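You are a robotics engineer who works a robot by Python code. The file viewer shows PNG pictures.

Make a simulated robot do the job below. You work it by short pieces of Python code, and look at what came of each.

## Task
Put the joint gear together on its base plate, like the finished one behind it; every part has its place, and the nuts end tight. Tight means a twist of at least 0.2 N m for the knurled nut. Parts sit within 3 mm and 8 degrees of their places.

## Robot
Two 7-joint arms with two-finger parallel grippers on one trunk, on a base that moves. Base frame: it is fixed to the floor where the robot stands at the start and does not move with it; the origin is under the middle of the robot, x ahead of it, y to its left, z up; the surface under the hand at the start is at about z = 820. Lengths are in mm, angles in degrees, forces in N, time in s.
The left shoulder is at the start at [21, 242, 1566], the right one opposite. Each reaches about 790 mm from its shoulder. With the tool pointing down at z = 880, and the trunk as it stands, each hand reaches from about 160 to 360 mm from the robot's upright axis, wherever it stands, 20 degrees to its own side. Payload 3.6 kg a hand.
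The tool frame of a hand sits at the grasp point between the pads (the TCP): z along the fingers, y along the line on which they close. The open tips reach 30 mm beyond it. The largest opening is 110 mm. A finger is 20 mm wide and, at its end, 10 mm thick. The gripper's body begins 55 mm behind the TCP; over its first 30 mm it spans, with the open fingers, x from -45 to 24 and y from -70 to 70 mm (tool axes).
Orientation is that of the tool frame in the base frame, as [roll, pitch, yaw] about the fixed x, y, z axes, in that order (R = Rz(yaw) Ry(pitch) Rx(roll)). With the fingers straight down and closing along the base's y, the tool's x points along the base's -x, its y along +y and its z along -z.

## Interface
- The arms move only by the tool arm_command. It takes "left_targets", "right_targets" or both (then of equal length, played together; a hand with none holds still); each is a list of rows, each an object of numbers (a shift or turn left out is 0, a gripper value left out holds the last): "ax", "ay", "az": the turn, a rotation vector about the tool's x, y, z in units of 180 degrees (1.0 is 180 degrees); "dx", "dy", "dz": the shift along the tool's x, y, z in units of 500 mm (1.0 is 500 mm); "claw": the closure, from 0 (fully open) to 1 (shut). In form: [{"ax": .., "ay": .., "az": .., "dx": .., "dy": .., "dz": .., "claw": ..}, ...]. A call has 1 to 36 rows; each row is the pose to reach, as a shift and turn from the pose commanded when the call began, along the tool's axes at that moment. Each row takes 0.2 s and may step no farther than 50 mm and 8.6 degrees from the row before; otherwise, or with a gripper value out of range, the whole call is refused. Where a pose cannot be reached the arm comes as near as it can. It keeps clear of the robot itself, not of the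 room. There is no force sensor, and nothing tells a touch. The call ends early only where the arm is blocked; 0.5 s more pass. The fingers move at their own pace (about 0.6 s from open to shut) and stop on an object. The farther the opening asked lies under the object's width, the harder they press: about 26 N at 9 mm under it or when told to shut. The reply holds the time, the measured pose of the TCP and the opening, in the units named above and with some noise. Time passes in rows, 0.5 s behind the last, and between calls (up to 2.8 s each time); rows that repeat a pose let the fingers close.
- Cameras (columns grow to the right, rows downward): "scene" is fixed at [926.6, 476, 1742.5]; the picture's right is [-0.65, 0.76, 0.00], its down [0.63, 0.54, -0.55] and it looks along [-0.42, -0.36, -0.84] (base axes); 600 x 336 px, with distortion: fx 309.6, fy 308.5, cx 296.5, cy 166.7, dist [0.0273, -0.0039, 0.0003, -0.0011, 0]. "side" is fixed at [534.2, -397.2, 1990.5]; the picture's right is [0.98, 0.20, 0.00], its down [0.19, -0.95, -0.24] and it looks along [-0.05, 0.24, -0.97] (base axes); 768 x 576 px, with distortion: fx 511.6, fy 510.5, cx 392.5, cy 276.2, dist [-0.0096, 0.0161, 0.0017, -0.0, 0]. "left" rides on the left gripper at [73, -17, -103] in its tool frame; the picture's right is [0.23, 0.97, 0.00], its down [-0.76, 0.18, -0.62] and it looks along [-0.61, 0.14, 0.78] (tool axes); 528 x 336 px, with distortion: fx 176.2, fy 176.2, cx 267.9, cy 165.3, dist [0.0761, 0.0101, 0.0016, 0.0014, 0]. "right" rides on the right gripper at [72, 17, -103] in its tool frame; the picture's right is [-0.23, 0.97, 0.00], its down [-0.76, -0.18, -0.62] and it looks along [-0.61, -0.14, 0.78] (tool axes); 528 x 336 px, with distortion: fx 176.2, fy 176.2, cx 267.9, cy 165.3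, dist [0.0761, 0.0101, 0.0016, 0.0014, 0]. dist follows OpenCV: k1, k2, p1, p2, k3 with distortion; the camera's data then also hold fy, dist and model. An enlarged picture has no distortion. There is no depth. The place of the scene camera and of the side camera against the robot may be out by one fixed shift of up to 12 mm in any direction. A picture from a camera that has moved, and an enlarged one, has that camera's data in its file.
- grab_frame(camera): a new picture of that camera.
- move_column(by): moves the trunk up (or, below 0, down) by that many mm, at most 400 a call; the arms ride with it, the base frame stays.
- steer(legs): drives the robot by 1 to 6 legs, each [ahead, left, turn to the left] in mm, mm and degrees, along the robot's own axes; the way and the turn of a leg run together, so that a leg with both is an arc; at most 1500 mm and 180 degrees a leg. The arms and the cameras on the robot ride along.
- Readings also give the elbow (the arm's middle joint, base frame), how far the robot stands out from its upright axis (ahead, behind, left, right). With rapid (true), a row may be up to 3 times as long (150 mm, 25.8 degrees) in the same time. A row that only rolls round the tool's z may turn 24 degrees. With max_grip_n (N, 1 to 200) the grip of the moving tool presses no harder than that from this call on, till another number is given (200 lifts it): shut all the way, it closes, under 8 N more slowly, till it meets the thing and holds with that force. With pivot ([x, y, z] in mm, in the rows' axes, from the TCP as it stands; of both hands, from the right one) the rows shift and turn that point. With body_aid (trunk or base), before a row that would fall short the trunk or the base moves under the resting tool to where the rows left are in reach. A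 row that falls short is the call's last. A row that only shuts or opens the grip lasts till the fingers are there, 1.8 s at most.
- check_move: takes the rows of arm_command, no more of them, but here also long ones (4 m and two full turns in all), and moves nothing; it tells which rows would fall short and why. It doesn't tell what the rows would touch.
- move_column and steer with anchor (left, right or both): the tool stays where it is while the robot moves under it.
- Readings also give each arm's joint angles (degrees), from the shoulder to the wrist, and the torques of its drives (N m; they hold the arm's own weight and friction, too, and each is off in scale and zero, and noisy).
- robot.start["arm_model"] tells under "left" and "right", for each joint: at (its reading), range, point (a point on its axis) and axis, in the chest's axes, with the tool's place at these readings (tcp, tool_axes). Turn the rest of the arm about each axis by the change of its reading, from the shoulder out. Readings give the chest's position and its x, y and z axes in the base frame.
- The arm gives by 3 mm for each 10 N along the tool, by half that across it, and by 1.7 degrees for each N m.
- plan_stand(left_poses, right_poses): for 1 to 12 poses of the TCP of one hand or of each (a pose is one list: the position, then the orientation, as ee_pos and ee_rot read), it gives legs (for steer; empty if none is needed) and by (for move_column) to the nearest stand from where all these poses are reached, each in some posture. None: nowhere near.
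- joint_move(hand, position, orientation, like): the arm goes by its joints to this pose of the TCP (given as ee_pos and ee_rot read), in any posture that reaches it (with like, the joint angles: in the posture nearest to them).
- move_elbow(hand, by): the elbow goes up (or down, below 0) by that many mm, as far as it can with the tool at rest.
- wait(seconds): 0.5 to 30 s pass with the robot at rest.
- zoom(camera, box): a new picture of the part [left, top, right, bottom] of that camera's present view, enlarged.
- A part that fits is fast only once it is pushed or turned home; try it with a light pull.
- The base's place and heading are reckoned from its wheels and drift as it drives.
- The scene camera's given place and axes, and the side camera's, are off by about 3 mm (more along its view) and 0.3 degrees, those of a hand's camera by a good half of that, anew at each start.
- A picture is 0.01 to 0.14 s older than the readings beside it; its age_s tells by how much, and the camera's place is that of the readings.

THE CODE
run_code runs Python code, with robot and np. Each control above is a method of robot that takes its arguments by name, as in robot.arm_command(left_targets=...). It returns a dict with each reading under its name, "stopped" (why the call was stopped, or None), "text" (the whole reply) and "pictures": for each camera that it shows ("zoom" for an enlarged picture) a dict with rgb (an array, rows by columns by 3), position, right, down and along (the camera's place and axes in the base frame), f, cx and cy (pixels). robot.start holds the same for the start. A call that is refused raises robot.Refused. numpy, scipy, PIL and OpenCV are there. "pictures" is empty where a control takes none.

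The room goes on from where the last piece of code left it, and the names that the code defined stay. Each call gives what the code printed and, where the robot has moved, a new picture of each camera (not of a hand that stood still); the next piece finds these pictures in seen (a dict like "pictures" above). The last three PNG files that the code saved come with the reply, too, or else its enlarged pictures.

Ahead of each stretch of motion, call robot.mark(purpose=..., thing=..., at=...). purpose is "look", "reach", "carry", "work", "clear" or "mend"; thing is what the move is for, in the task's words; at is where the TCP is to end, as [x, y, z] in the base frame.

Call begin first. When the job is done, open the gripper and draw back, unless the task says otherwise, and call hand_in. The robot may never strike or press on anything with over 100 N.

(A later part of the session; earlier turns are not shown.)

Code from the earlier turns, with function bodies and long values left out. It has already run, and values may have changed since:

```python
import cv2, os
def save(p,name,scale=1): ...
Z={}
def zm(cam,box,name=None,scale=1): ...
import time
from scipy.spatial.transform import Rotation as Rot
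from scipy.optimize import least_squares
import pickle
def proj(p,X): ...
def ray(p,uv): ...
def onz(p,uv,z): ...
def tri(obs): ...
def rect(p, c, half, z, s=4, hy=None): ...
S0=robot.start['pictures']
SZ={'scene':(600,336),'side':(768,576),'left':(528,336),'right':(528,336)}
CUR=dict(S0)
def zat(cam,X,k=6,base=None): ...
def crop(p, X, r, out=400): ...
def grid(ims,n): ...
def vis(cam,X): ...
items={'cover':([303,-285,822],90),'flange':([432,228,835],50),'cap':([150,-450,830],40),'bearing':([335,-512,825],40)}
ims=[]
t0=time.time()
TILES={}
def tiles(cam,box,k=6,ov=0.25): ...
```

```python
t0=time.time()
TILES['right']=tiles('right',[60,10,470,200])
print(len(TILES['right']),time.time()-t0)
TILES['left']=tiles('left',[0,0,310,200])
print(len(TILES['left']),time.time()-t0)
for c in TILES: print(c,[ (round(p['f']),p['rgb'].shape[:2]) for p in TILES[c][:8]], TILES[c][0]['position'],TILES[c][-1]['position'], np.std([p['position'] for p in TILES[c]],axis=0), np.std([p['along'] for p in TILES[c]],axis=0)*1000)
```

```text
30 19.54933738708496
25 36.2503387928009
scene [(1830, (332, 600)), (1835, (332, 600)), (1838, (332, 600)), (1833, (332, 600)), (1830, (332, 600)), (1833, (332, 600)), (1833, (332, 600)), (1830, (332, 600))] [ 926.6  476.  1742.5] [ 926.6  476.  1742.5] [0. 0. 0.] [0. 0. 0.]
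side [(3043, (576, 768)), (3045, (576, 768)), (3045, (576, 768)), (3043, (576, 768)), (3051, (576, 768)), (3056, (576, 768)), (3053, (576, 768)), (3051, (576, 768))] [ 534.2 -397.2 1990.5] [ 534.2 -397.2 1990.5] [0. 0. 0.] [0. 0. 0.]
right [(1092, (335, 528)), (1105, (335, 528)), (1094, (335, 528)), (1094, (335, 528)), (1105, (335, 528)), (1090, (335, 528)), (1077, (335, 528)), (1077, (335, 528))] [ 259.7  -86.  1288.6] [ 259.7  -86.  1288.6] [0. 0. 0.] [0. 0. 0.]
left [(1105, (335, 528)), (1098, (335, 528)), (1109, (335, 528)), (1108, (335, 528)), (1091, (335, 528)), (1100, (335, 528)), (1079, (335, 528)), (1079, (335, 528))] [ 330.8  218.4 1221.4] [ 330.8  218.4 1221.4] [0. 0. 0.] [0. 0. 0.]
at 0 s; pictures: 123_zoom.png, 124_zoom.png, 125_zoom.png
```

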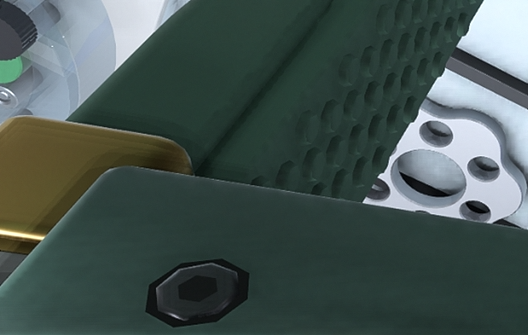

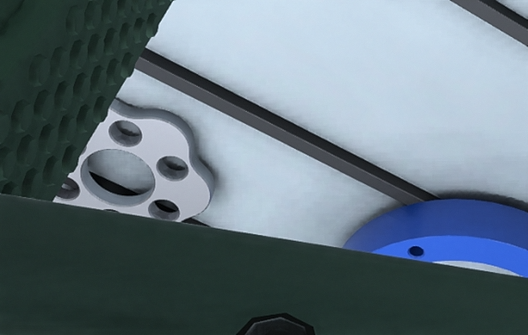

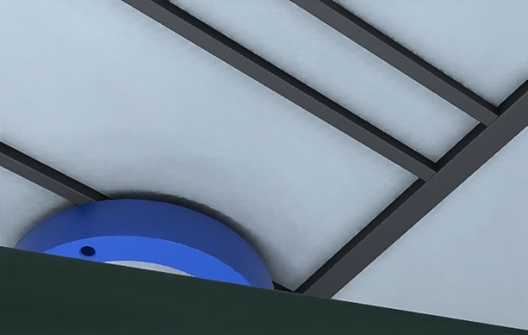

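```python
def mosaic(ts,f=None):
    f=f or float(np.median([p['f'] for p in ts]))
    x0=min((-.5-p['cx'])/p['f'] for p in ts);x1=max((p['rgb'].shape[1]-.5-p['cx'])/p['f'] for p in ts)
    y0=min((-.5-p['cy'])/p['f'] for p in ts);y1=max((p['rgb'].shape[0]-.5-p['cy'])/p['f'] for p in ts)
    W=int((x1-x0)*f);H=int((y1-y0)*f);cx=-x0*f;cy=-y0*f
    acc=np.zeros((H,W,3),np.float32);ws=np.zeros((H,W),np.float32)
    for p in ts:
        s=f/p['f'];M=np.array([[s,0,cx-s*p['cx']],[0,s,cy-s*p['cy']]])
        h,w=p['rgb'].shape[:2]
        wt=np.minimum.outer(np.minimum(np.arange(h),np.arange(h)[::-1]),np.minimum(np.arange(w),np.arange(w)[::-1])).astype(np.float32)
        wt=np.maximum(wt-1,0)**2
        a=cv2.warpAffine(p['rgb'].astype(np.float32),M,(W,H),flags=cv2.INTER_CUBIC,borderMode=cv2.BORDER_REPLICATE);b=cv2.warpAffine(wt,M,(W,H))
        acc+=a*b[...,None];ws+=b
    q={k:ts[0][k] for k in('position','right','down','along')}
    q.update(f=f,cx=cx,cy=cy,rgb=np.clip(acc/np.maximum(ws,1e-6)[...,None],0,255).astype(np.uint8))
    return q
M0={c:mosaic(TILES[c]) for c in TILES}
print({c:M0[c]['rgb'].shape for c in M0})
pickle.dump(M0,open('M0.pkl','wb'))
def gridlines(im,c,half,s,step=20,hy=None):
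    hy=hy or half; im=im.copy()
    for x in np.arange(np.ceil((c[0]-half)/step)*step,c[0]+half,step):
        r=int(round((c[0]+half-x)*s-.5)); cv2.line(im,(0,r),(12,r),(255,255,0),1); cv2.putText(im,'%d'%x,(14,r+4),0,.4,(255,0,0),1)
    for y in np.arange(np.ceil((c[1]-hy)/step)*step,c[1]+hy,step):
        r=int(round((c[1]+hy-y)*s-.5)); cv2.line(im,(r,0),(r,12),(255,255,0),1); cv2.putText(im,'%d'%y,(r-10,24),0,.4,(255,0,0),1)
    return im
c=[440,-15]
ims=[gridlines(rect(M0[k],c,120,830,2.5),c,120,2.5) for k in ['side','scene','right','left']]
save(grid(ims,2),'a.png')
```

```text
{'scene': (1566, 1365, 3), 'side': (2701, 2464, 3), 'right': (1120, 2353, 3), 'left': (1181, 1733, 3)}
at 0 s; pictures: a.png
```

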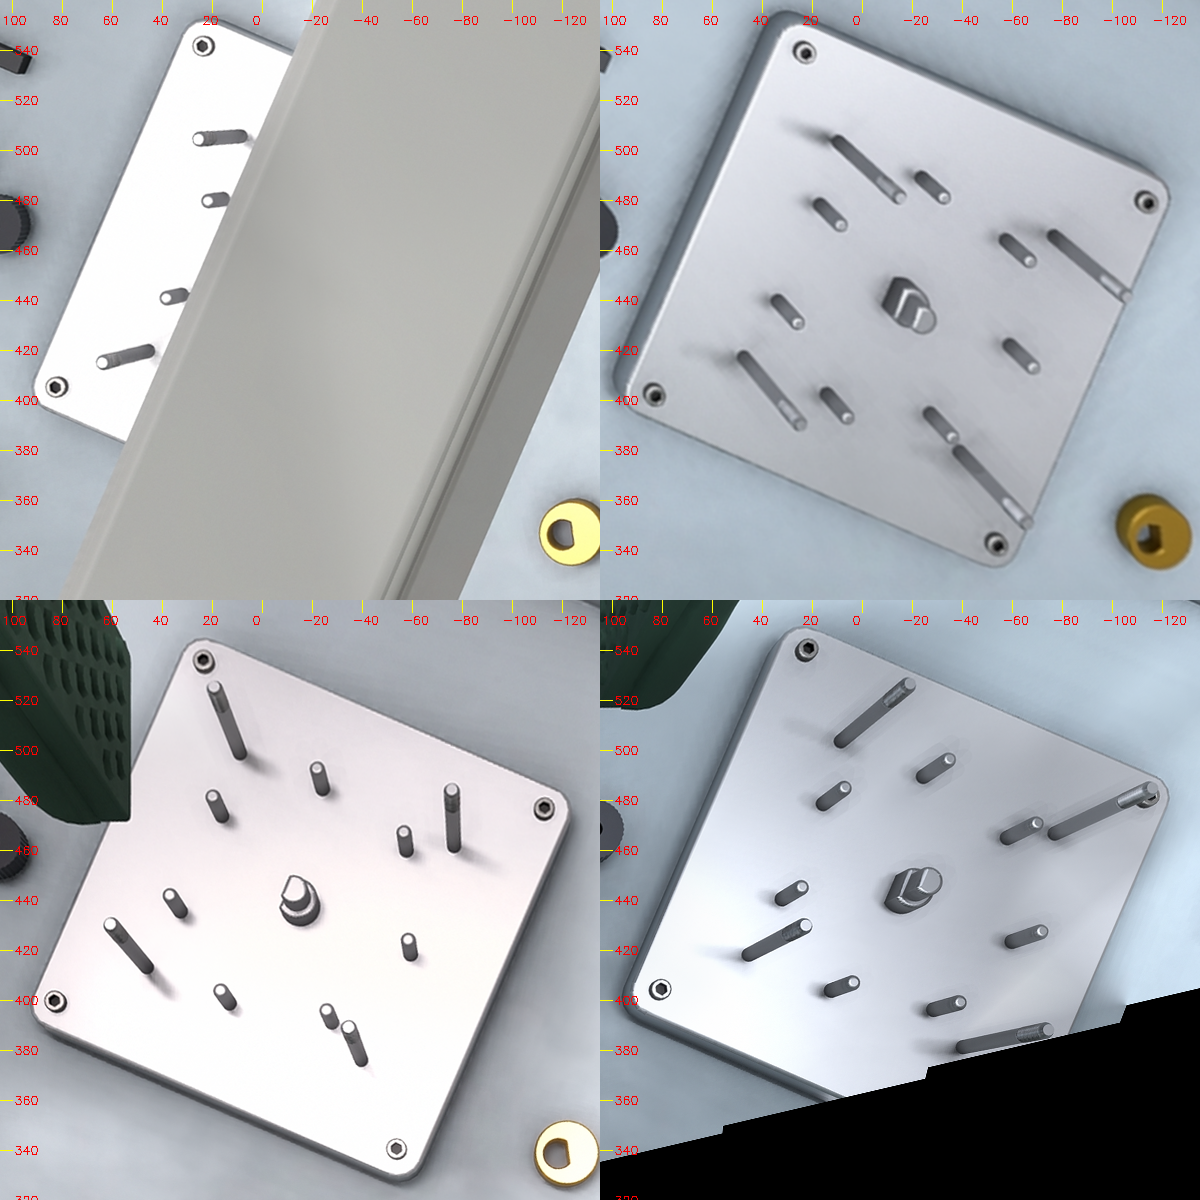

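```python
r=robot.grab_frame(camera='left'); print(r['text']); print(r.keys())
print({k:v for k,v in r['pictures']['left'].items() if k!='rgb'})
r=robot.zoom(camera='left',box=[0,0,88,56]); print(r['text'])
def Rm(rpy): return Rot.from_euler('xyz',rpy,degrees=True).as_matrix()
def rpy(R): return Rot.from_matrix(R).as_euler('xyz',degrees=True)
for P in [[440,-15,870],[810,-12,860],[697,-288,860],[780,250,870],[473,-625,860],[160,-365,860]]:
    for h in ['left','right']:
        try:
            r=robot.plan_stand(**{h+'_poses':[P+[180,0,157]]})
            print(P,h,r['text'][:300])
        except robot.Refused as e: print(P,h,'refused',e)
save(np.zeros((8,8,3)),'a.png')
```

```text
taken
dict_keys(['stopped', 'text', 'taken', 'pictures'])
{'position': array([ 330.8,  218.4, 1221.4]), 'right': array([-0.23,  0.97, -0.  ]), 'down': array([0.76, 0.18, 0.62]), 'along': array([ 0.61,  0.14, -0.78]), 'f': 176.2, 'cx': 267.9, 'cy': 165.3, 'fy': 176.2, 'dist': array([0.08, 0.01, 0.  , 0.  , 0.  ]), 'model': 'radial', 'age_s': 0.042}
6.27 times; it has an f, cx and cy of its own
[440, -15, 870] left legs: []
by: -400.0
[440, -15, 870] right legs: []
by: -400.0
[810, -12, 860] left legs: [[150.0, -75.0, 0.0], [0.0, 0.0, -30.0]]
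by: -400.0
[810, -12, 860] right legs: [[225.0, 225.0, 0.0], [0.0, 0.0, 15.0]]
by: -400.0
[697, -288, 860] left legs: [[75.0, -75.0, 0.0], [0.0, 0.0, -60.0]]
by: -400.0
[697, -288, 860] right legs: [[150.0, 0.0, 0.0]]
by: -400.0
[780, 250, 870] left legs: [[150.0, 0.0, 0.0], [0.0, 0.0, -30.0]]
by: -400.0
[780, 250, 870] right legs: [[225.0, 300.0, 0.0], [0.0, 0.0, 15.0]]
by: -400.0
[473, -625, 860] left legs: [[0.0, -150.0, 0.0], [0.0, 0.0, -90.0]]
by: -400.0
[473, -625, 860] right legs: [[75.0, -75.0, 0.0]]
by: -400.0
[160, -365, 860] left legs: [[0.0, -150.0, 0.0], [0.0, 0.0, -15.0]]
by: -400.0
[160, -365, 860] right legs: []
by: -100.0
at 0 s; pictures: scene, side, a.png
```

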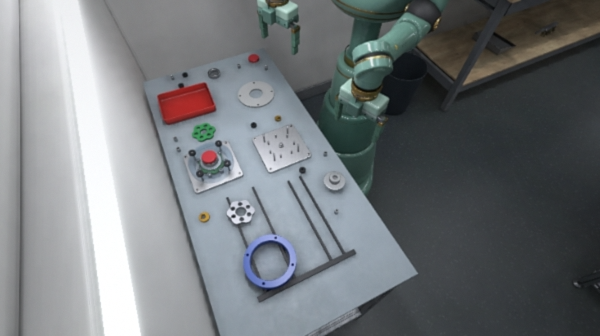

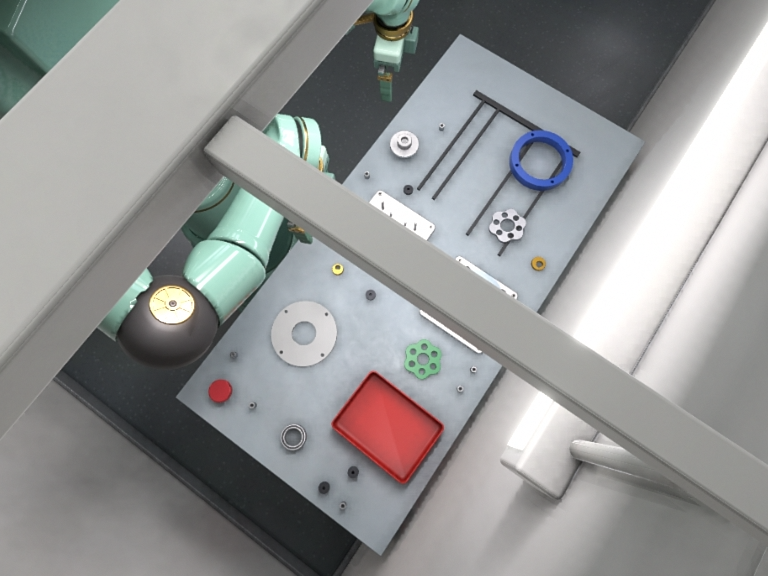

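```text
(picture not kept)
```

```python
p=zm('scene',[230,0,530,230],'z_a',2)
p=zm('side',[60,60,400,400],'z_b')
p=zm('scene',[300,230,480,336],'z_c')
```

```text
at 0 s; pictures: z_a.png, z_b.png, z_c.png
```

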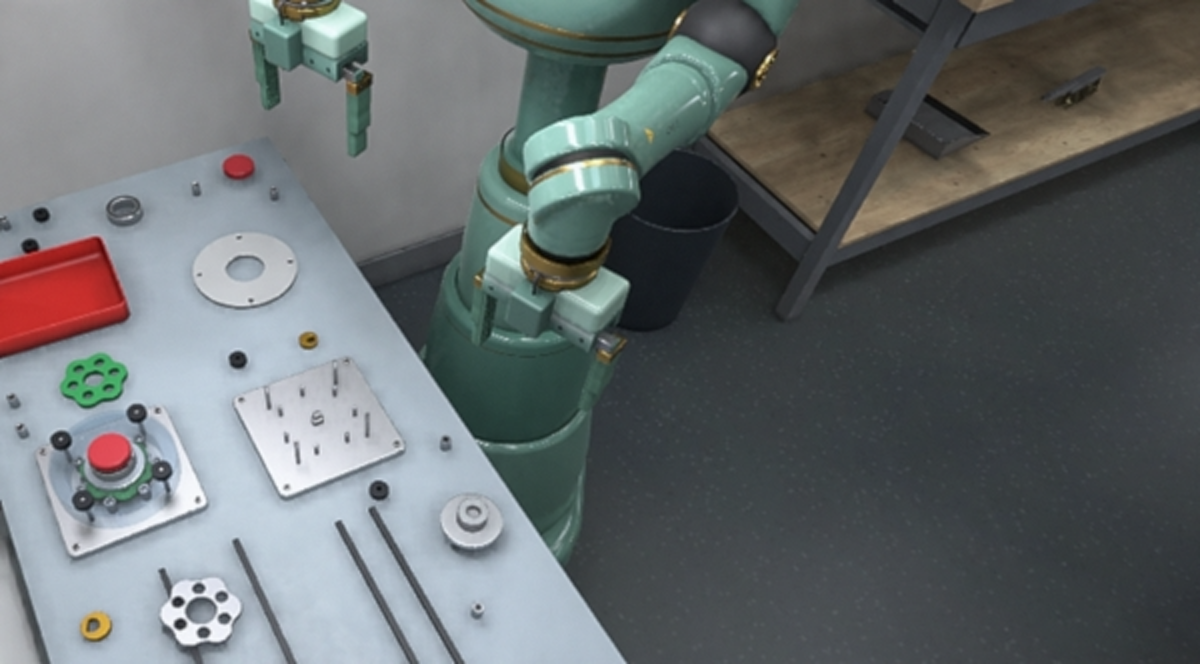

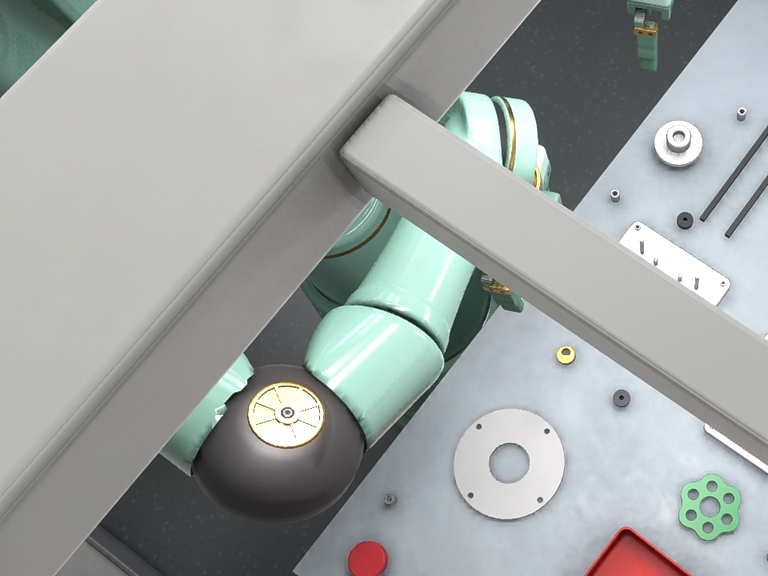

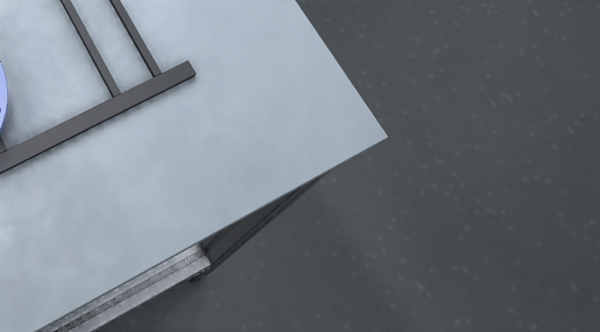

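```python
p=zm('scene',[230,0,530,230])
im=cv2.resize(p['rgb'],None,fx=2,fy=2,interpolation=cv2.INTER_CUBIC)
def P2(p,X,s=2): return ((proj(p,X)+.5)*s-.5)
th=np.linspace(-1.2,2.0,40)
for z,rr in [(0,290),(200,230),(400,200),(600,150),(820,120),(1000,80),(1100,60),(1200,100),(1300,150)]:
    X=np.stack([rr*np.cos(th),rr*np.sin(th),np.full_like(th,z)],-1)
    uv=P2(p,X); cv2.polylines(im,[uv.astype(np.int32)],False,(255,255,0),1)
    cv2.putText(im,f'z{z} r{rr}',tuple(uv[-1].astype(int)),0,.45,(255,80,80),1)
save(im,'a.png')
```

```text
at 0 s; pictures: a.png
```

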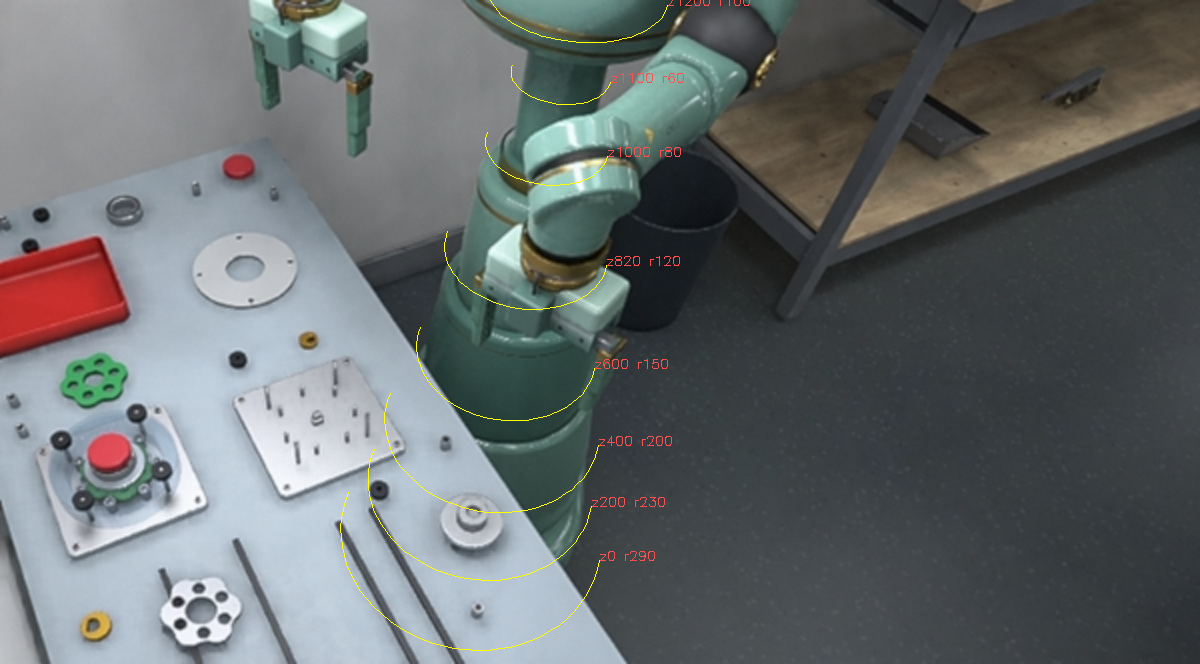

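```python
from scipy.ndimage import map_coordinates, gaussian_filter1d
def fimg(p):
    if '_f' not in p: p['_f']=cv2.GaussianBlur(np.ascontiguousarray(p['rgb']).astype(np.float32),(0,0),0.6)
    return p['_f']
def samp(p,uv):
    f=fimg(p); sh=uv.shape[:-1]; uv=uv.reshape(-1,2)
    return np.stack([map_coordinates(f[...,k],[uv[:,1],uv[:,0]],order=1,mode='nearest') for k in range(3)],-1).reshape(sh+(3,))
def circ(p,X,r,tol=1.5,pol=0,n=72,it=3,rfix=False,arc=None,ret=False,R=None):
    # horizontal circle near X with radius near r; pol +1: brighter outside, -1: brighter inside
    c=np.array(X,float); R=np.eye(3) if R is None else R
    th=np.linspace(0,2*np.pi,n,endpoint=False) if arc is None else np.radians(np.linspace(arc[0],arc[1],n))
    e2=np.stack([np.cos(th),np.sin(th)],-1); e=e2@R[:,:2].T
    for k in range(it):
        t=tol if k==0 else max(tol*0.5**k,0.35)
        mmpp=np.dot(c-p['position'],p['along'])/p['f']
        t=max(t,2*mmpp)
        s=np.linspace(-t,t,max(15,int(2*t/mmpp*3))|1)
        pts=c+e[:,None,:]*(r+s)[None,:,None]
        I=samp(p,proj(p,pts)); g=np.gradient(I,axis=1)
        G=np.linalg.norm(g,axis=-1) if pol==0 else np.maximum(pol*g.sum(-1),0)
        Gw=G*np.exp(-.5*(s/(t*1.2))**2)
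        j=np.clip(Gw.argmax(1),1,len(s)-2); ii=np.arange(n)
        a,b,d=G[ii,j-1],G[ii,j],G[ii,j+1]; den=a-2*b+d
        off=np.where(den<-1e-9,.5*(a-d)/np.where(den<-1e-9,den,-1),0).clip(-1,1)
        m=s[j]+off*(s[1]-s[0]); w=np.sqrt(np.minimum(b/(np.median(b)+1e-9),1.5))
        A=np.c_[e2,np.zeros(n) if rfix else np.ones(n)]
        ww=w.copy()
        for q in range(8):
            sol=np.linalg.lstsq(A*ww[:,None],m*ww,rcond=None)[0]; res=m-A@sol
            sc=max(1.5*np.median(abs(res)),0.15*mmpp); ww=w/np.sqrt(1+(res/sc)**2)**2
        c=c+R[:,:2]@sol[:2]; r=r+sol[2]
    return c,r,float(np.median(abs(res)))
def hough(p,X,r,rng=6,pol=0,s=5,n=48):
    # coarse search for a circle of radius r on plane z
    half=r+rng+2; im=rect(p,X[:2],half,X[2],s).astype(np.float32); im=cv2.GaussianBlur(im,(0,0),1.0)
    gx=cv2.Sobel(im,cv2.CV_32F,1,0);gy=cv2.Sobel(im,cv2.CV_32F,0,1)
    N=im.shape[0]; k=int(rng*s); acc=np.zeros((2*k+1,2*k+1),np.float32); c0=(N-1)/2
    yy,xx=np.mgrid[-k:k+1,-k:k+1].astype(np.float32)
    for t in np.linspace(0,2*np.pi,n,endpoint=False):
        g=gx*np.cos(t)+gy*np.sin(t)
        G=np.linalg.norm(g,axis=-1) if pol==0 else np.maximum(pol*g.sum(-1),0)
        acc+=cv2.remap(np.sqrt(G).astype(np.float32),xx+np.float32(c0+r*s*np.cos(t)),yy+np.float32(c0+r*s*np.sin(t)),cv2.INTER_LINEAR)
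    i,j=np.unravel_index(acc.argmax(),acc.shape)
    return np.array([X[0]-(i-k)/s,X[1]-(j-k)/s,X[2]])
def drawc(im,c0,half,s,c,r,col=(255,0,0)):
    u=(c0[1]+half-c[1])*s-.5; v=(c0[0]+half-c[0])*s-.5
    cv2.circle(im,(int(round(u*16)),int(round(v*16))),int(round(r*s*16)),col,1,cv2.LINE_AA,4)
# small parts, seen from above at z=835
small={'r1':[360,128],'r2':[519,294],'r3':[694,-289],'r4':[673,-337],'r5':[473,-622],'r6':[233,-462],'r7':[163,-364],'n1':[470,109],'n2':[435,-168],'n3':[480,-555],'n4':[426,-597],'camY':[346,-123],'camO':[807,-15]}
ims=[]
for cam in ['side','scene','right','left']:
    for n,xy in small.items():
        im=rect(M0[cam],xy,22,836,2.6); cv2.putText(im,n,(2,12),0,.45,(255,0,0),1); ims.append(im)
save(grid(ims,len(small)),'a.png')
```

```text
at 0 s; pictures: a.png
```

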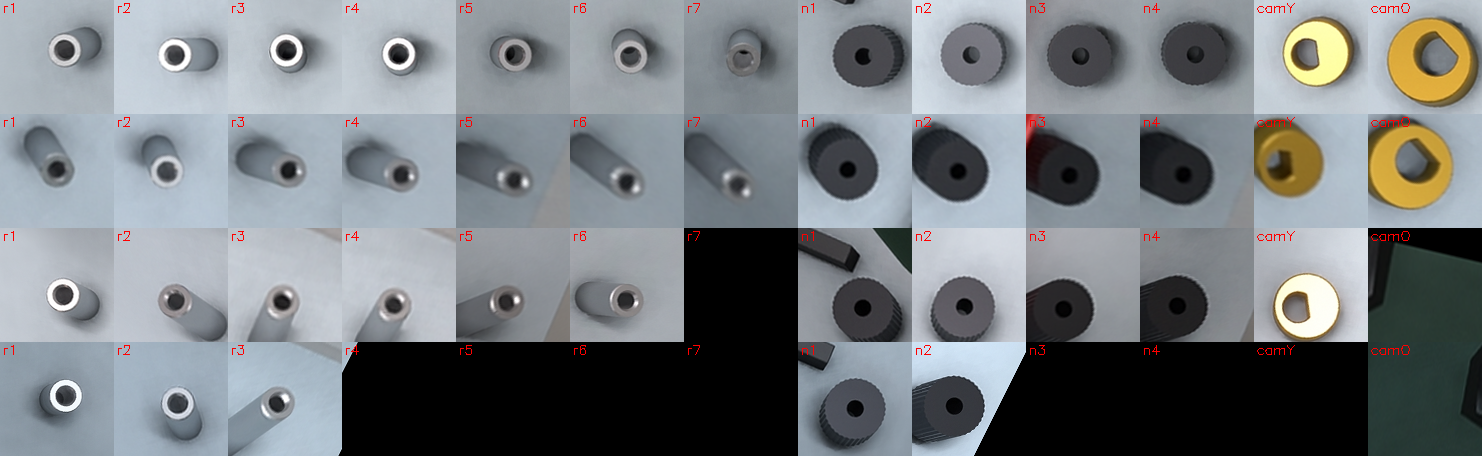

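```python
feats={}
for n in ['r1','r2','r3','r4','r5','r6','r7']: feats[n]=(small[n]+[838],3.2,1)
for n in ['n1','n2','n3','n4']: feats[n]=(small[n]+[831],3.1,1)
# pins (7) and studs (4) on the base plate: bases read from the rectified pictures
pb=[(488,-24),(476,16),(438,33),(401,13),(393,-28),(420,-60),(462,-58)]
for i,b in enumerate(pb): feats['p%d'%i]=(list(b)+[844],1.9,-1)
sb=[(502,9),(416,46),(379,-40),(465,-77)]
for i,b in enumerate(sb): feats['s%d'%i]=(list(b)+[872],1.9,-1)
for i,b in enumerate([(539,23),(402,83),(342,-54),(479,-114)]): feats['b%d'%i]=(list(b)+[832],2.4,1)
for i,b in enumerate([(343,-232),(355,-324),(263,-336),(251,-244)]): feats['c%d'%i]=(list(b)+[825],3.4,1)
OBS={}; ims=[]
for n,(X,r,pol) in feats.items():
    for cam in ['side','scene','right','left']:
        p=M0[cam]; u,v=proj(p,X)
        if not(0<u<p['rgb'].shape[1] and 0<v<p['rgb'].shape[0]) or samp(p,np.array([[u,v]])).sum()<3:
            ims.append(np.zeros((72,72,3),np.uint8)); continue
        c=hough(p,X,r,7,pol); c,rr,e=circ(p,c,r,1.0,pol)
        OBS[n,cam]=(proj(p,c),rr,e)
        im=rect(p,c,9,X[2],4); drawc(im,c,9,4,c,rr); cv2.putText(im,n,(2,10),0,.4,(255,255,0),1); ims.append(im)
nf=len(feats)
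ims=[ims[f*4+c] for blk in (range(0,15),range(15,30)) for c in range(4) for f in blk]
save(grid(ims,15),'a.png')
```

```text
at 0 s; pictures: a.png
```

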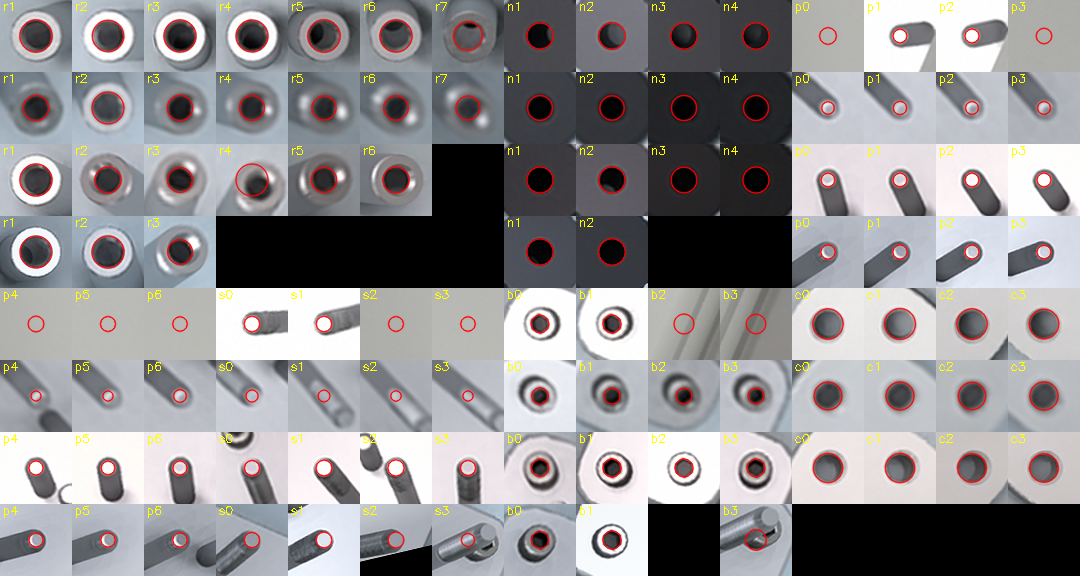

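```python
bad=[('p0','side'),('p3','side'),('p4','side'),('p5','side'),('p6','side'),('s2','side'),('s3','side'),('b2','side'),('b3','side'),('r4','right'),('s1','scene'),('s2','scene'),('s3','scene'),('s3','left'),('b3','left'),('r7','scene'),('r7','side')]
O={k:v for k,v in OBS.items() if k not in bad}
cams=['side','scene','right','left']
def adj(p,d):
    q=dict(p); R=Rot.from_rotvec(np.radians(d[3:6])).as_matrix()
    q['position']=p['position']+d[:3]
    for k in('right','down','along'): q[k]=R@p[k]
    return q
names=sorted({k[0] for k in O})
groups=['r','n','p','s','b','c']
def unpack(x):
    cd=x[:24].reshape(4,6); sh=x[24:27]; zs=dict(zip(groups,x[27:33])); xy=x[33:].reshape(-1,2)
    return cd,sh,zs,{n:np.r_[xy[i],zs[n[0]]] for i,n in enumerate(names)}
def resid(x,det=False):
    cd,sh,zs,P=unpack(x)
    C={c:adj(M0[c],cd[i]+(np.r_[sh,0,0,0] if i<2 else 0)) for i,c in enumerate(cams)}
    r=[]
    for (n,c),(uv,_,_) in O.items(): r+=list((proj(C[c],P[n])-uv)/0.4)
    if det: return C,P,np.array(r).reshape(-1,2)*.4
    for i in range(4): r+=list(cd[i]/(np.array([3,3,4,.3,.3,.3]) if i<2 else np.array([1.7,1.7,1.7,.2,.2,.2])))
    r+=list(sh/7)
    return np.array(r)
x0=np.r_[np.zeros(27),[838,831,844,872,832,825],np.ravel([feats[n][0][:2] for n in names])]
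sol=least_squares(resid,x0,loss='soft_l1')
cd,sh,zs,P=unpack(sol.x); C0,P0,rr=resid(sol.x,True)
print(cd,sh,zs); print('rms',np.sqrt((rr**2).mean()), [(k,v) for k,v in zip(O,rr) if np.abs(v).max()>.9])
for n in names: print(n,P[n])
pins=np.array([P['p%d'%i] for i in range(7)]); st=np.array([P['s%d'%i] for i in range(4)]); bs=np.array([P['b%d'%i] for i in range(4)]); ch=np.array([P['c%d'%i] for i in range(4)])
for nm,A in [('pins',pins),('studs',st),('screws',bs),('cover',ch)]:
    c=A.mean(0); d=A-c; print(nm,c,np.linalg.norm(d,axis=1),np.degrees(np.arctan2(d[:,1],d[:,0])))
```

```text
[[ 1.72 -0.35  1.71  0.08  0.21 -0.13]
 [-1.86 -0.03 -3.4  -0.1   0.07  0.13]
 [ 2.26 -0.93  0.   -0.03 -0.21 -0.09]
 [-2.13  1.12  0.18 -0.08 -0.27 -0.17]] [-0.48 -2.17 -3.47] {'r': np.float64(835.0518472541203), 'n': np.float64(830.5530965100884), 'p': np.float64(845.6268745843572), 's': np.float64(875.1405119443174), 'b': np.float64(832.1860206564371), 'c': np.float64(823.9015803189398)}
rms 0.20822921677987827 [(('r6', 'side'), array([ 1.22, -0.08]))]
b0 [539.48  21.82 832.19]
b1 [403.46  81.23 832.19]
b2 [344.27 -55.01 832.19]
b3 [ 480.24 -114.31  832.19]
c0 [ 342.23 -233.4   823.9 ]
c1 [ 354.66 -326.26  823.9 ]
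c2 [ 261.89 -338.48  823.9 ]
c3 [ 249.48 -245.81  823.9 ]
n1 [468.11 107.16 830.55]
n2 [ 432.81 -168.72  830.55]
n3 [ 476.87 -555.42  830.55]
n4 [ 423.2  -597.7   830.55]
p0 [489.16 -25.4  845.63]
p1 [478.32  14.99 845.63]
p2 [440.07  31.66 845.63]
p3 [403.24  12.09 845.63]
p4 [395.5  -28.96 845.63]
p5 [422.75 -60.56 845.63]
p6 [464.42 -59.03 845.63]
r1 [360.81 124.88 835.05]
r2 [518.28 291.89 835.05]
r3 [ 693.69 -290.87  835.05]
r4 [ 671.16 -338.11  835.05]
r5 [ 470.31 -623.3   835.05]
r6 [ 230.26 -463.5   835.05]
s0 [503.51   7.67 875.14]
s1 [417.73  45.14 875.14]
s2 [380.33 -40.81 875.14]
s3 [466.14 -78.14 875.14]
pins [441.92 -16.46 845.63] [48.08 48.1  48.15 48.08 48.07 48.09 48.15] [ -10.72   40.83   92.21  143.57 -164.93 -113.49  -62.14]
studs [441.92 -16.53 875.14] [66.17 66.25 66.21 66.19] [  21.45  111.42 -158.49  -68.54]
screws [441.86 -16.57 832.19] [104.89 105.07 104.89 105.01] [  21.47  111.44 -158.5   -68.56]
cover [ 302.07 -285.99  823.9 ] [66.17 66.24 66.1  66.18] [  52.63  -37.44 -127.43  142.62]
at 0 s; pictures: none, as the robot has not moved
```

```python
G0=np.array([441.92,-16.5])
ims=[]
for cam in ['scene','right','left']:
    ims.append(crop(C0[cam],[*G0,840],16,380))
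ims.append(crop(C0['right'],[*P0['s1'][:2],855],28,380))
for cam in ['side','scene','right']:
    ims.append(crop(C0[cam],[343,-123,825],20,380))
ims.append(crop(C0['left'],[*P0['s0'][:2],855],28,380))
for cam in ['side','scene']:
    ims.append(crop(C0[cam],[807,-16,825],22,380))
ims.append(crop(C0['right'],[*P0['r1'][:2],830],16,380))
ims.append(crop(C0['left'],[*P0['r2'][:2],830],16,380))
save(grid(ims,4),'a.png')
```

```text
at 0 s; pictures: a.png
```

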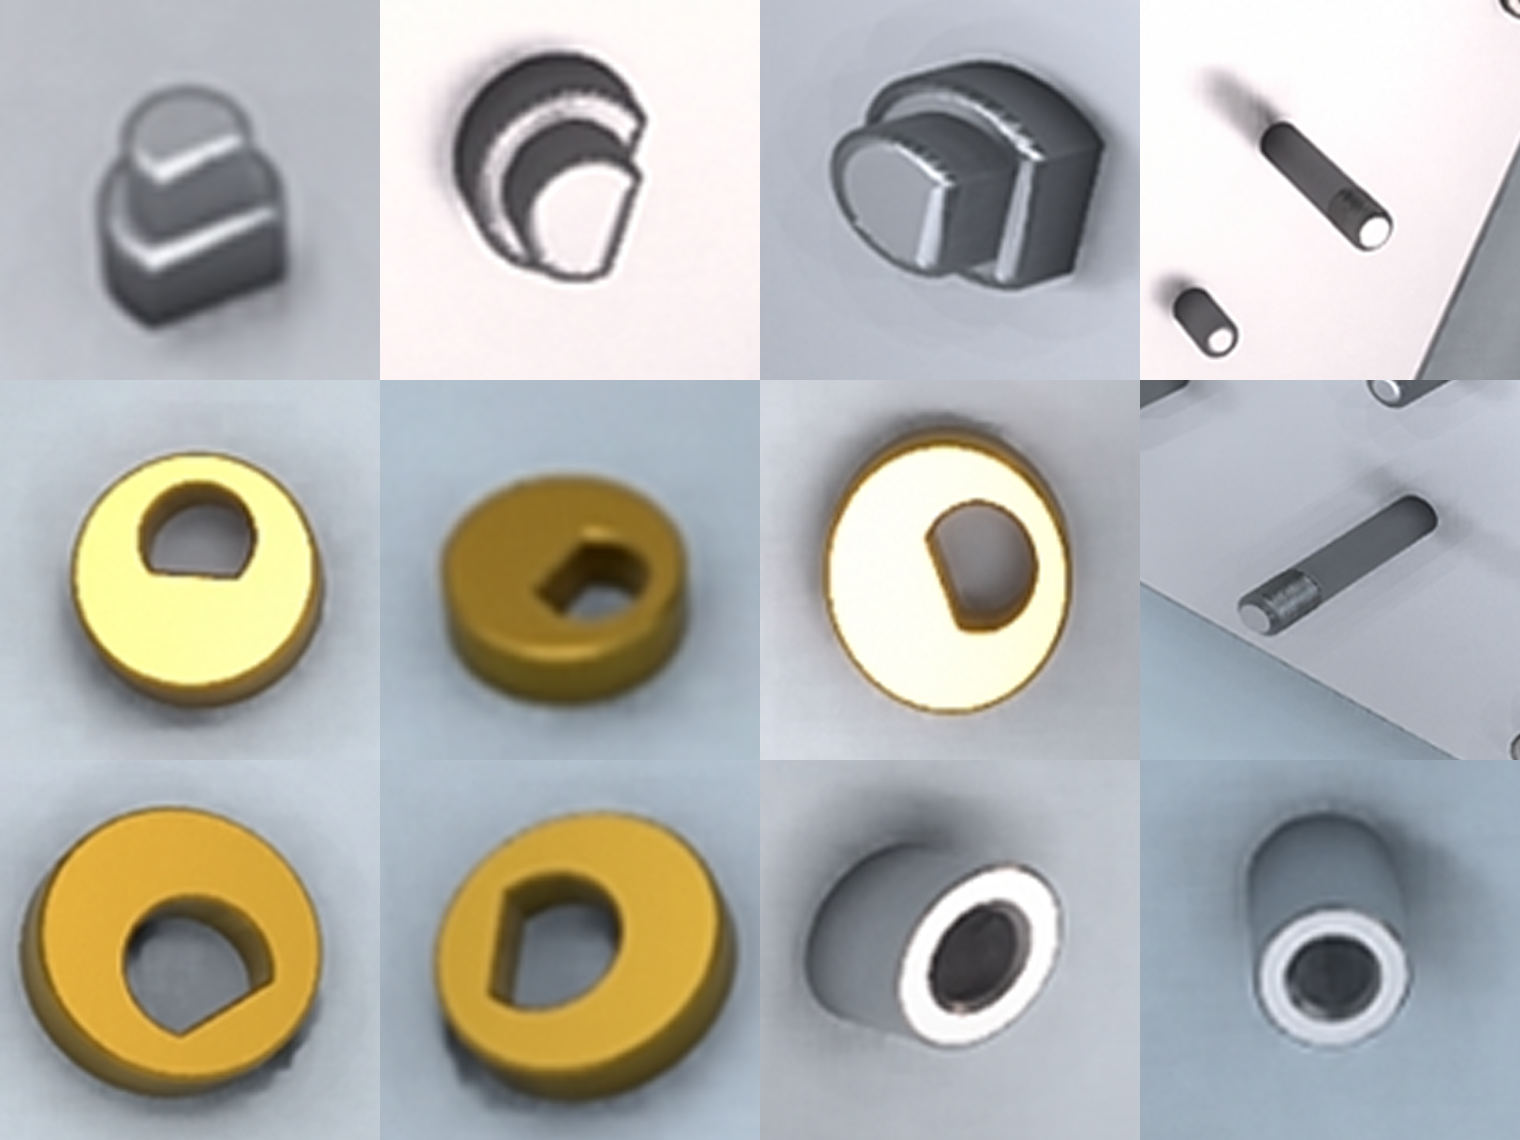

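```python
def Rz(a):
    a=np.radians(a);return np.array([[np.cos(a),-np.sin(a),0],[np.sin(a),np.cos(a),0],[0,0,1]])
def cpts(c,r,a0=0,a1=360,n=60,R=None):
    th=np.radians(np.linspace(a0,a1,n,endpoint=(a1-a0)%360!=0))
    e=np.stack([np.cos(th),np.sin(th),0*th],-1)
    if R is not None: e=e@R.T
    return np.asarray(c,float)+r*e
def dpts(c,r,fl,ang,n=40,R=None):
    # D shape: arc + flat; flat at distance fl with outward normal at ang
    h=np.degrees(np.arccos(np.clip(fl/r,-1,1))); R=np.eye(3) if R is None else R
    arc=cpts(c,r,ang+h+6,ang+360-h-6,n,R)
    w=np.sqrt(max(r*r-fl*fl,1e-6))*.85; t=np.linspace(-w,w,n//2)
    ln=np.asarray(c,float)+np.stack([np.full_like(t,fl),t,0*t],-1)@Rz(ang).T@R.T
    return arc,ln
def lpts(a,b,n=20): return np.linspace(np.asarray(a,float),np.asarray(b,float),n)
def efit(model,x0,free,tols=(4,2.5,1.5,1.5),prior=None,verbose=False):
    # model(x)->list of (pic, pts Nx3, pol[, mask]); pol +1: brighter on the right hand side normal
    x=dict(x0); keys=list(free)
    for tol in tols:
        cur=model(x); data=[]
        for cv in cur:
            p,X=cv[0],cv[1]; pol=cv[2] if len(cv)>2 else 0
            uv=proj(p,X); t=np.gradient(uv,axis=0); t/=np.linalg.norm(t,axis=1,keepdims=True)+1e-12
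            nrm=np.stack([-t[:,1],t[:,0]],-1)
            s=np.linspace(-tol,tol,int(tol*6)|1 if tol>2 else 15)
            I=samp(p,uv[:,None,:]+nrm[:,None,:]*s[None,:,None]); g=np.gradient(I,axis=1)/(s[1]-s[0])
            G=np.linalg.norm(g,axis=-1) if pol==0 else np.maximum(pol*g.sum(-1)/1.7,0)
            j=(G*np.exp(-.5*(s/(1.3*tol))**2)).argmax(1); edge=(j==0)|(j==len(s)-1); j=np.clip(j,1,len(s)-2); ii=np.arange(len(j))
            a,b,d=G[ii,j-1],G[ii,j],G[ii,j+1]; den=a-2*b+d
            off=np.where(den<-1e-9,.5*(a-d)/np.where(den<-1e-9,den,-1),0).clip(-1,1)
            m=s[j]+off*(s[1]-s[0]); w=np.sqrt(np.clip((b-1.5)/12,0,1)); w[edge]*=.2
            H,W=p['rgb'].shape[:2]; w*=(uv[:,0]>2)&(uv[:,0]<W-3)&(uv[:,1]>2)&(uv[:,1]<H-3)
            if len(cv)>3 and cv[3] is not None: w=w*cv[3]
            data.append((uv+nrm*m[:,None],nrm,w))
        def f(v):
            y=dict(x); y.update(zip(keys,v)); r=[((proj(c[0],c[1])-q)*nn).sum(1)*w for c,(q,nn,w) in zip(model(y),data)]
            r=np.concatenate(r); sc=max(.35,tol*.2)
            r=np.sign(r)*sc*np.sqrt(np.log1p((r/sc)**2))
            if prior: r=np.r_[r,[(y[k]-x0[k])/s_*.5 for k,s_ in prior.items()]]
            return r
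        so=least_squares(f,[x[k] for k in keys],method='lm' ,diff_step=None,x_scale=1.0,max_nfev=60*len(keys))
        x.update(zip(keys,so.x))
    ww=np.concatenate([d[2] for d in data]); rr=np.concatenate([((proj(c[0],c[1])-q)*nn).sum(1) for c,(q,nn,w) in zip(model(x),data)])
    x['_e']=float(np.median(abs(rr[ww>.3]))) if (ww>.3).any() else 9; x['_n']=float((ww>.3).mean())
    return x
def show(model,x,X,r,out=380,pics=None,col=(255,0,255)):
    cur=model(x); ps=[]
    for c in cur:
        if not any(c[0] is q for q in ps): ps.append(c[0])
    ims=[]
    for p in (pics or ps):
        im=crop(p,X,r,out); u,v=proj(p,X); s=out/(2*r*p['f']/np.dot(np.asarray(X)-p['position'],p['along']))
        for c in cur:
            if c[0] is p:
                uv=(proj(p,c[1])-[u,v])*s+out/2
                mk=c[3] if len(c)>3 and c[3] is not None else np.ones(len(uv))
                for q,m in zip(uv,mk):
                    if m>0 and abs(q).max()<5000: cv2.circle(im,(int(q[0]*16),int(q[1]*16)),12,col,-1,cv2.LINE_AA,4)
        ims.append(im)
    return ims
def pr(x): print({k:round(float(v),2) for k,v in x.items()})
def facing(p,c,r,half=65,n=30,R=None):
    d=p['position']-c
    if R is not None: d=R.T@d
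    a=np.degrees(np.arctan2(d[1],d[0])); return cpts(c,r,a-half,a+half,n,R)
def cam_model(ps):
    def m(x):
        out=[]; c=np.array([x['x'],x['y'],x['z']]); h=c+Rz(x['a'])@[x['e'],0,0]
        for p in ps:
            out.append((p,cpts(c,x['R']))); a,l=dpts(h,x['r'],x['fl'],x['a']); out+=[(p,a),(p,l)]
            out.append((p,facing(p,np.array([x['x'],x['y'],x['z0']]),x['R']+.2,45)))
        return out
    return m
ims=[]
m=cam_model([C0['side'],C0['scene'],C0['right']])
cY=efit(m,dict(x=343.5,y=-123,z=826,R=13,r=6.3,fl=4,a=-83,e=-4,z0=818),['x','y','z','R','r','fl','a','e','z0'],(6,4,2.5,1.5,1.5)); pr(cY); ims+=show(m,cY,[343,-123,824],20,300)
m=cam_model([C0['side'],C0['scene']])
cO=efit(m,dict(x=806,y=-16,z=826,R=16,r=8.3,fl=6,a=-48,e=4,z0=818),['x','y','z','R','r','fl','a','e','z0'],(8,5,2.5,1.5,1.5)); pr(cO); ims+=show(m,cO,[806,-16,824],22,300)
def shaft_model(ps):
    def m(x):
        out=[]
        for p in ps:
            a,l=dpts([x['x'],x['y'],x['z2']],x['r2'],x['f2'],x['a']); out+=[(p,a),(p,l)]
        return out
    return m
m=shaft_model([C0['scene'],C0['right'],C0['left']])
sh=efit(m,dict(x=G0[0],y=G0[1],z2=845.5,r2=5.2,f2=3,a=66),['x','y','z2','r2','f2','a'],(3,2,1.5)); pr(sh); ims+=show(m,sh,[*G0,840],16,300)
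save(grid(ims,4),'a.png')
```

```text
{'x': 343.58, 'y': -123.4, 'z': 826.47, 'R': 12.41, 'r': 6.25, 'fl': 4.28, 'a': -82.79, 'e': -3.53, 'z0': 817.44, '_e': 0.21, '_n': 1.0}
{'x': 805.72, 'y': -15.72, 'z': 826.48, 'R': 16.09, 'r': 8.86, 'fl': 5.88, 'a': -47.83, 'e': 3.48, 'z0': 817.34, '_e': 0.22, '_n': 1.0}
{'x': 441.89, 'y': -16.31, 'z2': 847.66, 'r2': 5.06, 'f2': 3.16, 'a': 70.16, '_e': 0.33, '_n': 0.99}
at 0 s; pictures: a.png
```

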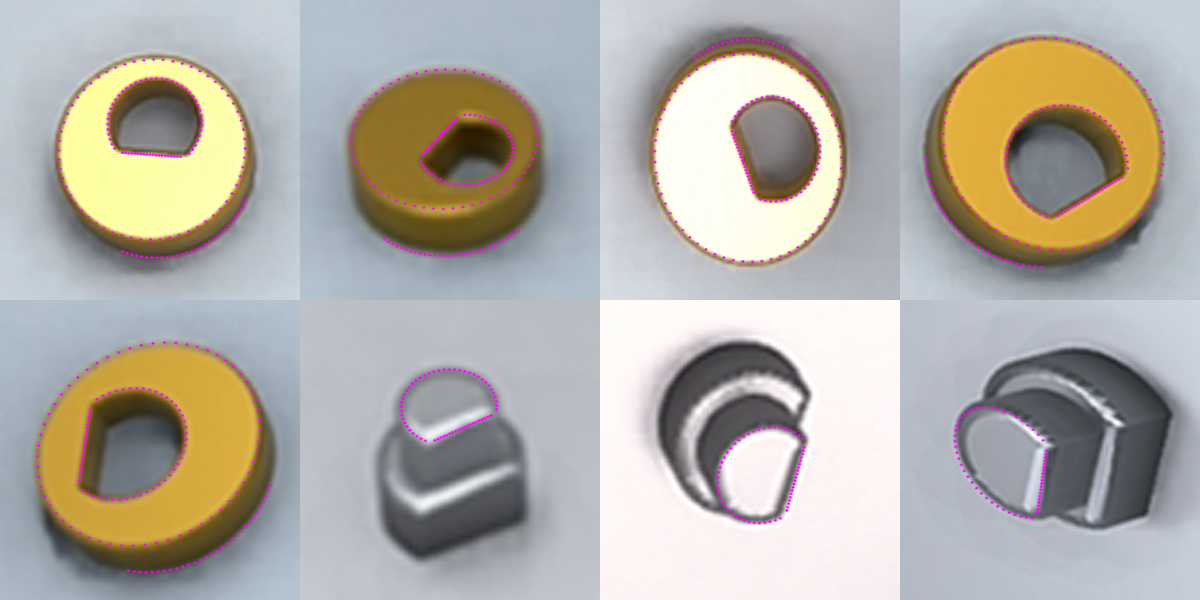

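```python
def cyc(off,n=180,Rp=48,e=3.5,N=7):
    t=np.linspace(0,2*np.pi,n,endpoint=False)
    # lobe tip on +x
    x=Rp*np.cos(t)+e*np.cos(N*t); y=Rp*np.sin(t)+e*np.sin(N*t)
    dx=-Rp*np.sin(t)-e*N*np.sin(N*t); dy=Rp*np.cos(t)+e*N*np.cos(N*t); L=np.hypot(dx,dy)
    return np.stack([x-off*dy/L,y+off*dx/L,0*t],-1)
def Rt(x): return Rot.from_rotvec(np.radians([x.get('tx',0),x.get('ty',0),0])).as_matrix()
def disc_model(ps,hph):
    def m(x):
        out=[]; c=np.array([x['x'],x['y'],x['z']]); R=Rt(x)@Rz(x['a'])
        for p in ps:
            out.append((p,c+cyc(x['off'])@R.T)); out.append((p,cpts(c,x['r'],R=R)))
            for k in range(6): out.append((p,cpts(c+R@Rz(hph+x.get('dh',0)+60*k)@[x['Rh'],0,0],x['rh'],n=24,R=R)))
        return out
    return m
ims=[]
for c,z in [([579,-290],826),([718,62],831)]:
    for cam in ['side','scene']:
        ims.append(gridlines(rect(C0[cam],c,55,z,3.5),c,55,3.5))
c=[775,245]
for cam in ['side','scene']: ims.append(gridlines(rect(C0[cam],c,96,855,2),c,96,2))
c=[432,222]
for cam in ['side','left']: ims.append(gridlines(rect(C0[cam],c,55,841,3.5),c,55,3.5))
save(grid(ims,4),'a.png')
```

```text
at 0 s; pictures: a.png
```

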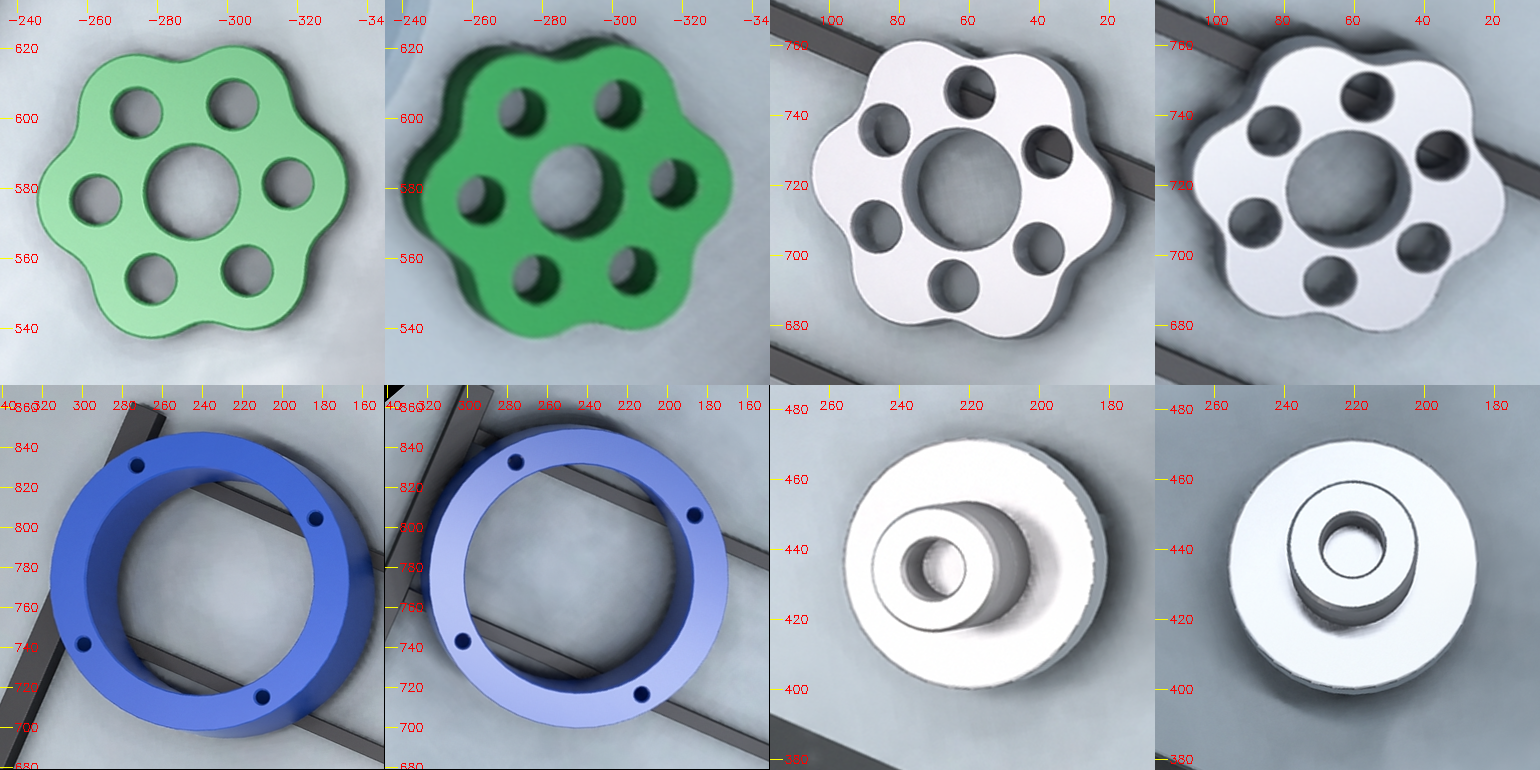

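```python
ims=[]
m=disc_model([C0['side'],C0['scene'],C0['right']],0)
dG=efit(m,dict(x=579,y=-289.7,z=826,a=-85,off=7.3,r=13.7,Rh=27.5,rh=7.3,dh=0),['x','y','z','a','off','r','Rh','rh','dh'],(6,4,2.5,1.5,1.5)); pr(dG); ims+=show(m,dG,[579,-290,826],50,380)[:2]
m=disc_model([C0['side'],C0['scene']],30)
dS=efit(m,dict(x=719,y=61.5,z=831,a=-95,off=7.3,r=17,Rh=27.5,rh=7.3,dh=0,tx=-3,ty=-7),['x','y','z','a','off','r','Rh','rh','dh','tx','ty'],(8,6,4,2.5,1.5,1.5)); pr(dS); ims+=show(m,dS,[719,61,830],50,380)
def ring_model(ps):
    def m(x):
        out=[]; c=np.array([x['x'],x['y'],x['z']]); R=Rt(x)@Rz(x['a'])
        for p in ps:
            out.append((p,cpts(c,x['R'],R=R,n=120))); out.append((p,cpts(c,x['r'],R=R,n=120)))
            if 'h' in x: out.append((p,facing(p,c-R[:,2]*x['h'],x['R'],50,R=R)))
            for k in range(4): out.append((p,cpts(c+R@Rz(90*k)@[x['Rh'],0,0],x['rh'],n=24,R=R)))
        return out
    return m
m=ring_model([C0['side'],C0['scene']])
ring=efit(m,dict(x=774.5,y=243,z=853,a=28,R=75,r=57,Rh=66,rh=3.8,tx=0,ty=0,h=30),['x','y','z','a','R','r','Rh','rh','tx','ty','h'],(8,6,4,2.5,1.5,1.5)); pr(ring); ims+=show(m,ring,[774,243,850],85,380)
m=ring_model([C0['side'],C0['scene'],C0['right']])
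cover=efit(m,dict(x=302.07,y=-286,z=823.9,a=52.6,R=75,r=27.5,Rh=66,rh=3.8,tx=0,ty=0,h=6),['x','y','z','a','R','r','Rh','rh','tx','ty','h'],(4,2.5,1.5,1.5)); pr(cover); ims+=show(m,cover,[302,-286,823],85,380)[:2]
save(grid(ims,4),'a.png')
```

```text
{'x': 579.0, 'y': -289.56, 'z': 826.27, 'a': -85.01, 'off': 7.15, 'r': 13.64, 'Rh': 27.55, 'rh': 7.24, 'dh': -0.06, '_e': 0.32, '_n': 0.99}
{'x': 718.82, 'y': 62.0, 'z': 831.49, 'a': -97.86, 'off': 7.62, 'r': 17.51, 'Rh': 27.53, 'rh': 7.56, 'dh': -0.04, 'tx': -3.27, 'ty': -7.02, '_e': 0.14, '_n': 1.0}
{'x': 773.72, 'y': 243.26, 'z': 851.75, 'a': 28.42, 'R': 74.81, 'r': 57.79, 'Rh': 66.21, 'rh': 4.18, 'tx': -0.08, 'ty': 0.27, 'h': 32.48, '_e': 0.25, '_n': 0.98}
{'x': 302.0, 'y': -285.96, 'z': 824.02, 'a': 52.6, 'R': 74.96, 'r': 27.37, 'Rh': 66.11, 'rh': 3.59, 'tx': -0.1, 'ty': 0.08, 'h': 5.92, '_e': 0.2, '_n': 0.99}
at 0 s; pictures: a.png
```

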